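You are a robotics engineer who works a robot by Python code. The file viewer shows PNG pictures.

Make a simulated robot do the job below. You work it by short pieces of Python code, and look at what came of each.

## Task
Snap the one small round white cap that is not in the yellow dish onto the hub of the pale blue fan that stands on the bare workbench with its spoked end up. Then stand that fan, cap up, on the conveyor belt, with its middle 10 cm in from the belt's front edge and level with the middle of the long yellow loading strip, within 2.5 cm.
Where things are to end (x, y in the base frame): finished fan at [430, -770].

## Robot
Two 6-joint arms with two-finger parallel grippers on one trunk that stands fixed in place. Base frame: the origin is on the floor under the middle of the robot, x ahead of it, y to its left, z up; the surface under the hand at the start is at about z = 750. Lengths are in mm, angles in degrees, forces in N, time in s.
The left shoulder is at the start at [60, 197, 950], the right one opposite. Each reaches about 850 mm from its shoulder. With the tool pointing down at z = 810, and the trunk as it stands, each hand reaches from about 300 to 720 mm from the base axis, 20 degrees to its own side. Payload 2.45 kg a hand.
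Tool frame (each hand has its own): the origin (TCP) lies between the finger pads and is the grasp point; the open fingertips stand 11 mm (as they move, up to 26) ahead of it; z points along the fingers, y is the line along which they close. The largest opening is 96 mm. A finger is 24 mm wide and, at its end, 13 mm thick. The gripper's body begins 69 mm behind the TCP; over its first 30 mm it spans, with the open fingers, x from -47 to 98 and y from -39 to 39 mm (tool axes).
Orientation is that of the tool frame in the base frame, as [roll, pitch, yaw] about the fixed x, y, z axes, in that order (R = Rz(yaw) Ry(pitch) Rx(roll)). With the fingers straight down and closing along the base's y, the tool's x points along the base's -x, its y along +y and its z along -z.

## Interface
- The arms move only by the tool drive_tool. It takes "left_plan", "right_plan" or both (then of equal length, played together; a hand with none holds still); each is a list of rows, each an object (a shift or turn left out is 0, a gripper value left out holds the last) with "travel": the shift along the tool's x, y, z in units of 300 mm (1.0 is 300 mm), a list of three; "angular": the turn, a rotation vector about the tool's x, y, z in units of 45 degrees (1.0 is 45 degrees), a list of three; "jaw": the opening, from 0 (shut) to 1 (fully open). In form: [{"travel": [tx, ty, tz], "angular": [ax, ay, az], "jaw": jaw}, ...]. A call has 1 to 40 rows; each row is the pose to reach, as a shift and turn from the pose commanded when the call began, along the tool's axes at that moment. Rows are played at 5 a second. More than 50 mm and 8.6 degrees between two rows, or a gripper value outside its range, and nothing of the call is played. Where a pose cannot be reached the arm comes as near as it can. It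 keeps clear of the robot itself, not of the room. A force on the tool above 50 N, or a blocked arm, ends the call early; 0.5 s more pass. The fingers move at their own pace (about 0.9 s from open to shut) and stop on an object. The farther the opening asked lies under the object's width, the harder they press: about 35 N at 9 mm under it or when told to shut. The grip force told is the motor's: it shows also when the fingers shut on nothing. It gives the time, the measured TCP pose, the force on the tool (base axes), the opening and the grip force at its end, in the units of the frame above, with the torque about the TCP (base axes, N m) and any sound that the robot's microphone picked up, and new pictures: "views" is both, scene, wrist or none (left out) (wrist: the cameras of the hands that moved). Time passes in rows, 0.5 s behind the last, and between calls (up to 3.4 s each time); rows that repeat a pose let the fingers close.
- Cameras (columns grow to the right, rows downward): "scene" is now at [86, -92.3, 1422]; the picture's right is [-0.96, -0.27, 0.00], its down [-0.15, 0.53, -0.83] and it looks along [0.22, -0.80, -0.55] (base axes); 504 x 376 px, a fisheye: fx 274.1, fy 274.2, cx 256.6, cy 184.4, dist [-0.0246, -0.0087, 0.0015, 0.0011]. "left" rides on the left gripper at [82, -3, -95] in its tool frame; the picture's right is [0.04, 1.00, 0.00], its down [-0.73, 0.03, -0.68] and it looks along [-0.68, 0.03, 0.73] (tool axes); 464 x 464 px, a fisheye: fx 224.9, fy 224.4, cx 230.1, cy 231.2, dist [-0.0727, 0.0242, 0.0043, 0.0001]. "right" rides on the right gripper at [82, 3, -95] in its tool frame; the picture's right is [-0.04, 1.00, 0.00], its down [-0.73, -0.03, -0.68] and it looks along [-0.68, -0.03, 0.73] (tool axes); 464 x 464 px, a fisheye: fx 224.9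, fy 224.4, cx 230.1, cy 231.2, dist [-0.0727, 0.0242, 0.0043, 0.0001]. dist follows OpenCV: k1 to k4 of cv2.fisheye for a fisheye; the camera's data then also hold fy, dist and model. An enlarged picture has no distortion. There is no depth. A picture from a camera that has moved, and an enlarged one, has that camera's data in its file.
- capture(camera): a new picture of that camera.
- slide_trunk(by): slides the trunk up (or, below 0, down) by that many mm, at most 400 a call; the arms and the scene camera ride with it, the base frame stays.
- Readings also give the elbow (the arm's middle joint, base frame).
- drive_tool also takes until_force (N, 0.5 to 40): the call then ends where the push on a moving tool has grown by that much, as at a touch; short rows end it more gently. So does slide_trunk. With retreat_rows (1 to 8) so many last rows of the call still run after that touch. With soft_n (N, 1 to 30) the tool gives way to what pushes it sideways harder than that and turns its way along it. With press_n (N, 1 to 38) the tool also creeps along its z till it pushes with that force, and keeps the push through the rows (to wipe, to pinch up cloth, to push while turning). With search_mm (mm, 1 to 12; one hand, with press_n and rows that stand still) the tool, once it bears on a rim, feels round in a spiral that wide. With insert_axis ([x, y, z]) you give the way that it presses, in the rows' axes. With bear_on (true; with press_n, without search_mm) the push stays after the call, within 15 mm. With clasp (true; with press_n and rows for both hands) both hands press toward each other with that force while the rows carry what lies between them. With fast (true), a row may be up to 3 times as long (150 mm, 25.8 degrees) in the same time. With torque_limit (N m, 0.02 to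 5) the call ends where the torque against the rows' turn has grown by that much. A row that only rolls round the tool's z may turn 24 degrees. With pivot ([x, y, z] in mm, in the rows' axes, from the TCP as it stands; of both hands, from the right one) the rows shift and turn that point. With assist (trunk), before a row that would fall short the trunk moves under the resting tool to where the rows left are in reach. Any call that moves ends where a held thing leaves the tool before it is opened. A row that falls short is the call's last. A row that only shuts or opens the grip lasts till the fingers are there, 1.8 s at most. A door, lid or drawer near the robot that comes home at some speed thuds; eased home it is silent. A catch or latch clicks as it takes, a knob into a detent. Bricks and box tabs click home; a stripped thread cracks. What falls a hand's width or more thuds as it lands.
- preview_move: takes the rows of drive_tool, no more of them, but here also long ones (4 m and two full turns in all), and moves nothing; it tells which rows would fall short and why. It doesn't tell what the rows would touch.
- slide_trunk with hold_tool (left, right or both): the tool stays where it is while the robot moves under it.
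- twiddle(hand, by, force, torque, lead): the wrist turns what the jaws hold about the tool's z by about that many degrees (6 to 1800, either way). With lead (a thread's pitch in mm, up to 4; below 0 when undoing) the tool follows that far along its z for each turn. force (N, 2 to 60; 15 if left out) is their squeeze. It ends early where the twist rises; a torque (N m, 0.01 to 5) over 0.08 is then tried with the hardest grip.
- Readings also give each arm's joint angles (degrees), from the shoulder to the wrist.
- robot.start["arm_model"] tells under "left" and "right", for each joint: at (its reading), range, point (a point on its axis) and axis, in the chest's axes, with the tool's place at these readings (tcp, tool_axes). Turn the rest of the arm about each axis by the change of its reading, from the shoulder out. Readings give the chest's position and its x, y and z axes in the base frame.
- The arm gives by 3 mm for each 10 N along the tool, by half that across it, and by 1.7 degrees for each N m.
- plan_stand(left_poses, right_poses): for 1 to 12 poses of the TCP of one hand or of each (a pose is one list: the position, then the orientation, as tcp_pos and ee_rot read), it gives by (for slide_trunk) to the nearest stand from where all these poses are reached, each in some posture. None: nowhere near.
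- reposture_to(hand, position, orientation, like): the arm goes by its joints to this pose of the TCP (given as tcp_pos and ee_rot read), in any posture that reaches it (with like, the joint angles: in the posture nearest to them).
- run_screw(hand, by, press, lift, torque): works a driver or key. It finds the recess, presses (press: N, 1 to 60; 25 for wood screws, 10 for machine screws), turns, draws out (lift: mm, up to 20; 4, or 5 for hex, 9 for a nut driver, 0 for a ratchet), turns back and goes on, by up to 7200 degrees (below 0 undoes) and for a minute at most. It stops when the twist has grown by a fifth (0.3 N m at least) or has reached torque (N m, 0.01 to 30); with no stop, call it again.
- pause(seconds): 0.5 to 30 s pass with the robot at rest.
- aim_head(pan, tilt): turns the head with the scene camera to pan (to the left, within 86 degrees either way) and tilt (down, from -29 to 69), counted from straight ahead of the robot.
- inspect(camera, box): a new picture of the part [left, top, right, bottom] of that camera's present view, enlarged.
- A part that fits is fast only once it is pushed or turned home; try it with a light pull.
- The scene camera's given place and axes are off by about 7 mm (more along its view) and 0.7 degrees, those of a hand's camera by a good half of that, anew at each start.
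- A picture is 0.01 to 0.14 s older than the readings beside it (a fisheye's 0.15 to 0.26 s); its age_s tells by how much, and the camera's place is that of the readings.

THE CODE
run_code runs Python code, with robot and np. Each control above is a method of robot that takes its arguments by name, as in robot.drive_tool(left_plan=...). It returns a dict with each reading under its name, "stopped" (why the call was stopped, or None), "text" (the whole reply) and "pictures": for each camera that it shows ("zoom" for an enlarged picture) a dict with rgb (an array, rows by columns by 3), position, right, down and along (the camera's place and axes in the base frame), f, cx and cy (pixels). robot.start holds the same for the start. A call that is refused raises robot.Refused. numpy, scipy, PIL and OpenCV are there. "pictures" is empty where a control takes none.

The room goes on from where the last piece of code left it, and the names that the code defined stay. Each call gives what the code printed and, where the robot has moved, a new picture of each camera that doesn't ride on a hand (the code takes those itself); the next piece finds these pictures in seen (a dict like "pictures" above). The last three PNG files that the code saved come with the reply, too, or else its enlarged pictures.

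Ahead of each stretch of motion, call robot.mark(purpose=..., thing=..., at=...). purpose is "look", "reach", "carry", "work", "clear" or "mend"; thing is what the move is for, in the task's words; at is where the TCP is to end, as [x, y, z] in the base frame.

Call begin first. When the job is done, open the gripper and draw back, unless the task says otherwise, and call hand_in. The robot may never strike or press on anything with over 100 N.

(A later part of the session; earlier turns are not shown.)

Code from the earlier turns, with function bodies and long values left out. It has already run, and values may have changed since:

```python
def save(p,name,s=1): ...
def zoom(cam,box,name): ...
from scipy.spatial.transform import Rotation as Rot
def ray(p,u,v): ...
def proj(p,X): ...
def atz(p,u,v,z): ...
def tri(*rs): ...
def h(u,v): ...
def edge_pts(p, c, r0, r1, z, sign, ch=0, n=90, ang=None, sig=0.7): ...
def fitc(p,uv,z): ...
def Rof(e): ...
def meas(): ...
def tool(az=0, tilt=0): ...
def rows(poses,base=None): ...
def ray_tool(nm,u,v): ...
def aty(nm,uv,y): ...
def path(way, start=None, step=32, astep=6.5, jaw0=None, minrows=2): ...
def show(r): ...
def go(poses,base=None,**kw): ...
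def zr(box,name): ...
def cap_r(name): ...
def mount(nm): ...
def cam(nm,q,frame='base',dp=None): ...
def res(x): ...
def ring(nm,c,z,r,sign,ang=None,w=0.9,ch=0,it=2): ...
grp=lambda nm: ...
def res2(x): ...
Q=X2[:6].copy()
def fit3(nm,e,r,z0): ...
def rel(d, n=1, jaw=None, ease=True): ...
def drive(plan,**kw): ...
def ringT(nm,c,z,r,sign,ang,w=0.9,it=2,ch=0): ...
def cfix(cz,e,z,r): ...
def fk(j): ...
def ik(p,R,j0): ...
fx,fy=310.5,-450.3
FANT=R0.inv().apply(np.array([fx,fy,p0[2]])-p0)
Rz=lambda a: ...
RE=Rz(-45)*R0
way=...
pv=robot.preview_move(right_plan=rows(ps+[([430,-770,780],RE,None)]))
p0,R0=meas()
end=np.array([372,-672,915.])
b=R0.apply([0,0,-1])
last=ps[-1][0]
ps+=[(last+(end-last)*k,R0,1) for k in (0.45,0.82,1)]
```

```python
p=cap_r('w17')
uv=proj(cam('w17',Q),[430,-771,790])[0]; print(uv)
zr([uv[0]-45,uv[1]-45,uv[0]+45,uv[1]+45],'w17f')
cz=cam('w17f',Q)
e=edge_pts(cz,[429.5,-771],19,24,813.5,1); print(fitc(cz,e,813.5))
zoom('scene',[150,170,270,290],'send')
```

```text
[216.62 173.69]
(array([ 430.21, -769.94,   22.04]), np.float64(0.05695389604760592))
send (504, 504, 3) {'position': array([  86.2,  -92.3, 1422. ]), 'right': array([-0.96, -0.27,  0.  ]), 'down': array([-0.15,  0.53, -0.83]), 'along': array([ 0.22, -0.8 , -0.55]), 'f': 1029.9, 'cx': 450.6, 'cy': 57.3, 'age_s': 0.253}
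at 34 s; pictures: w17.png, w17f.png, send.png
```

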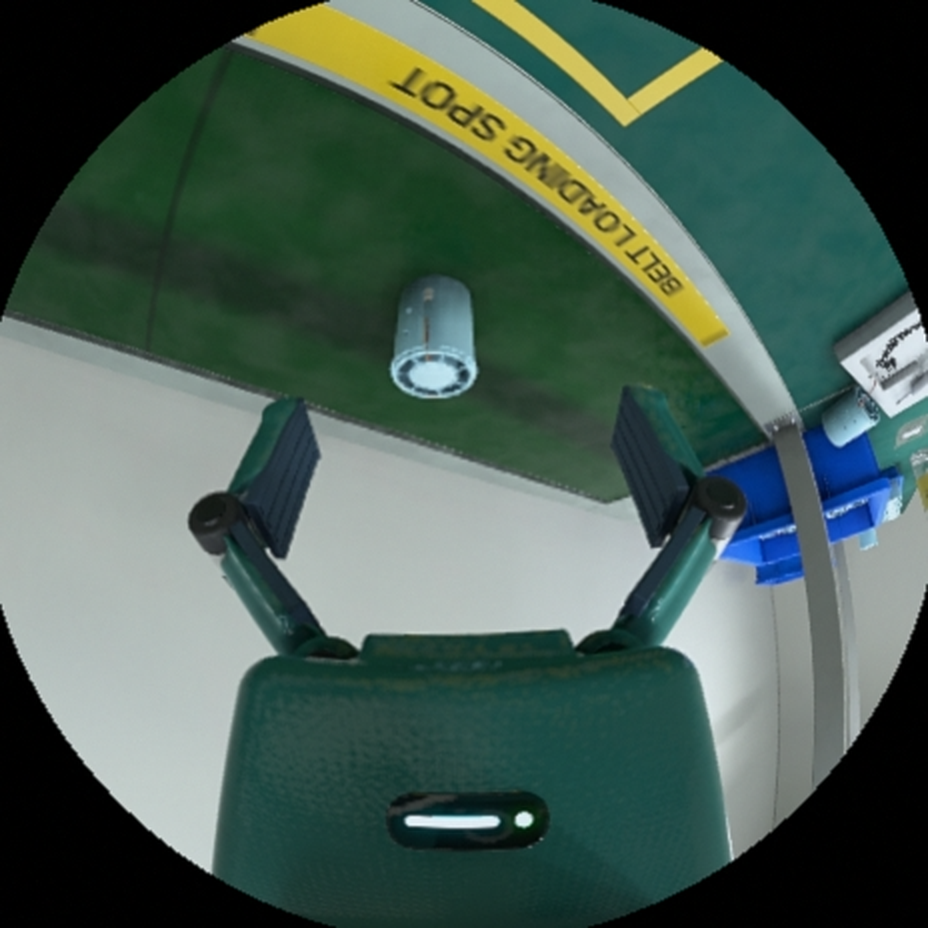

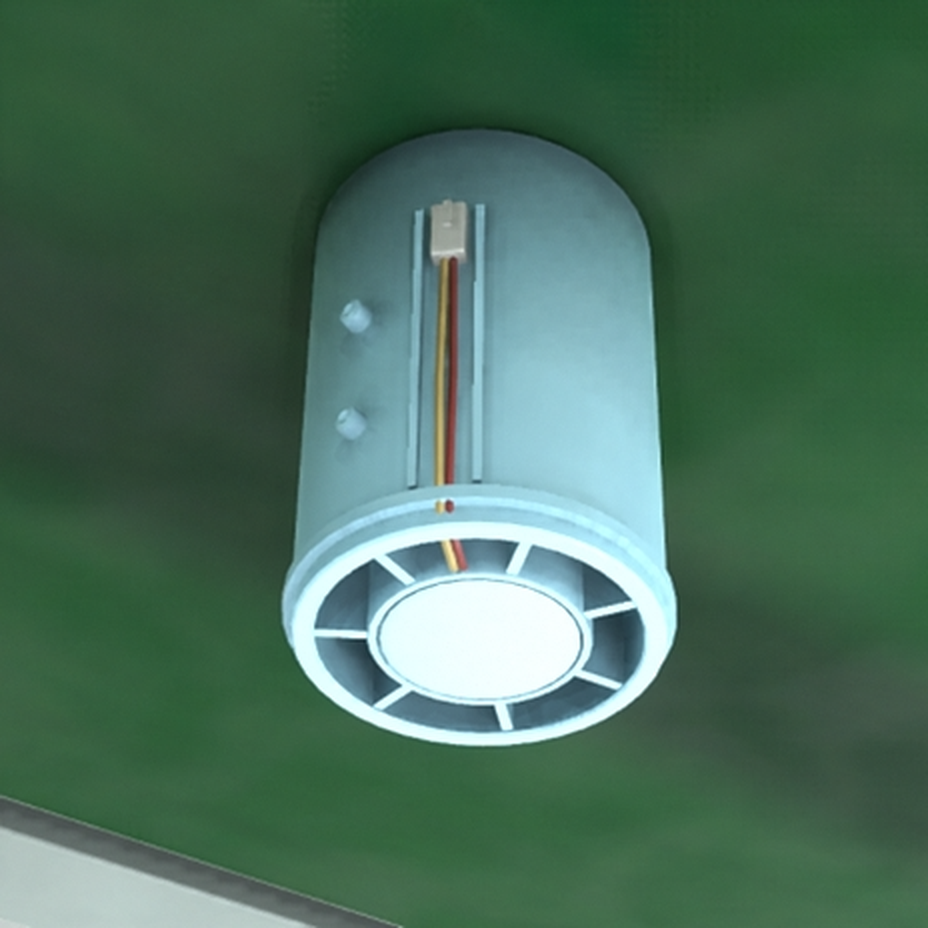

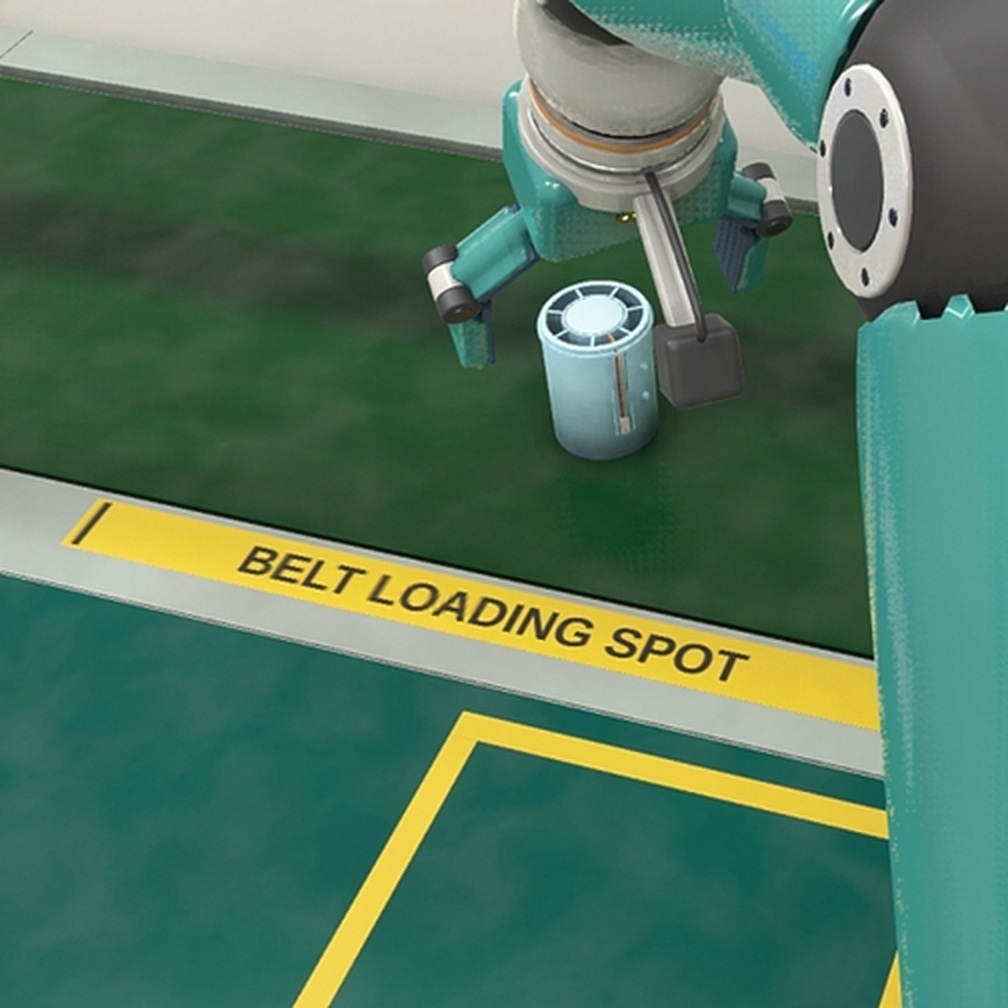

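Request:
hand_in()

```text
Handed in.
```

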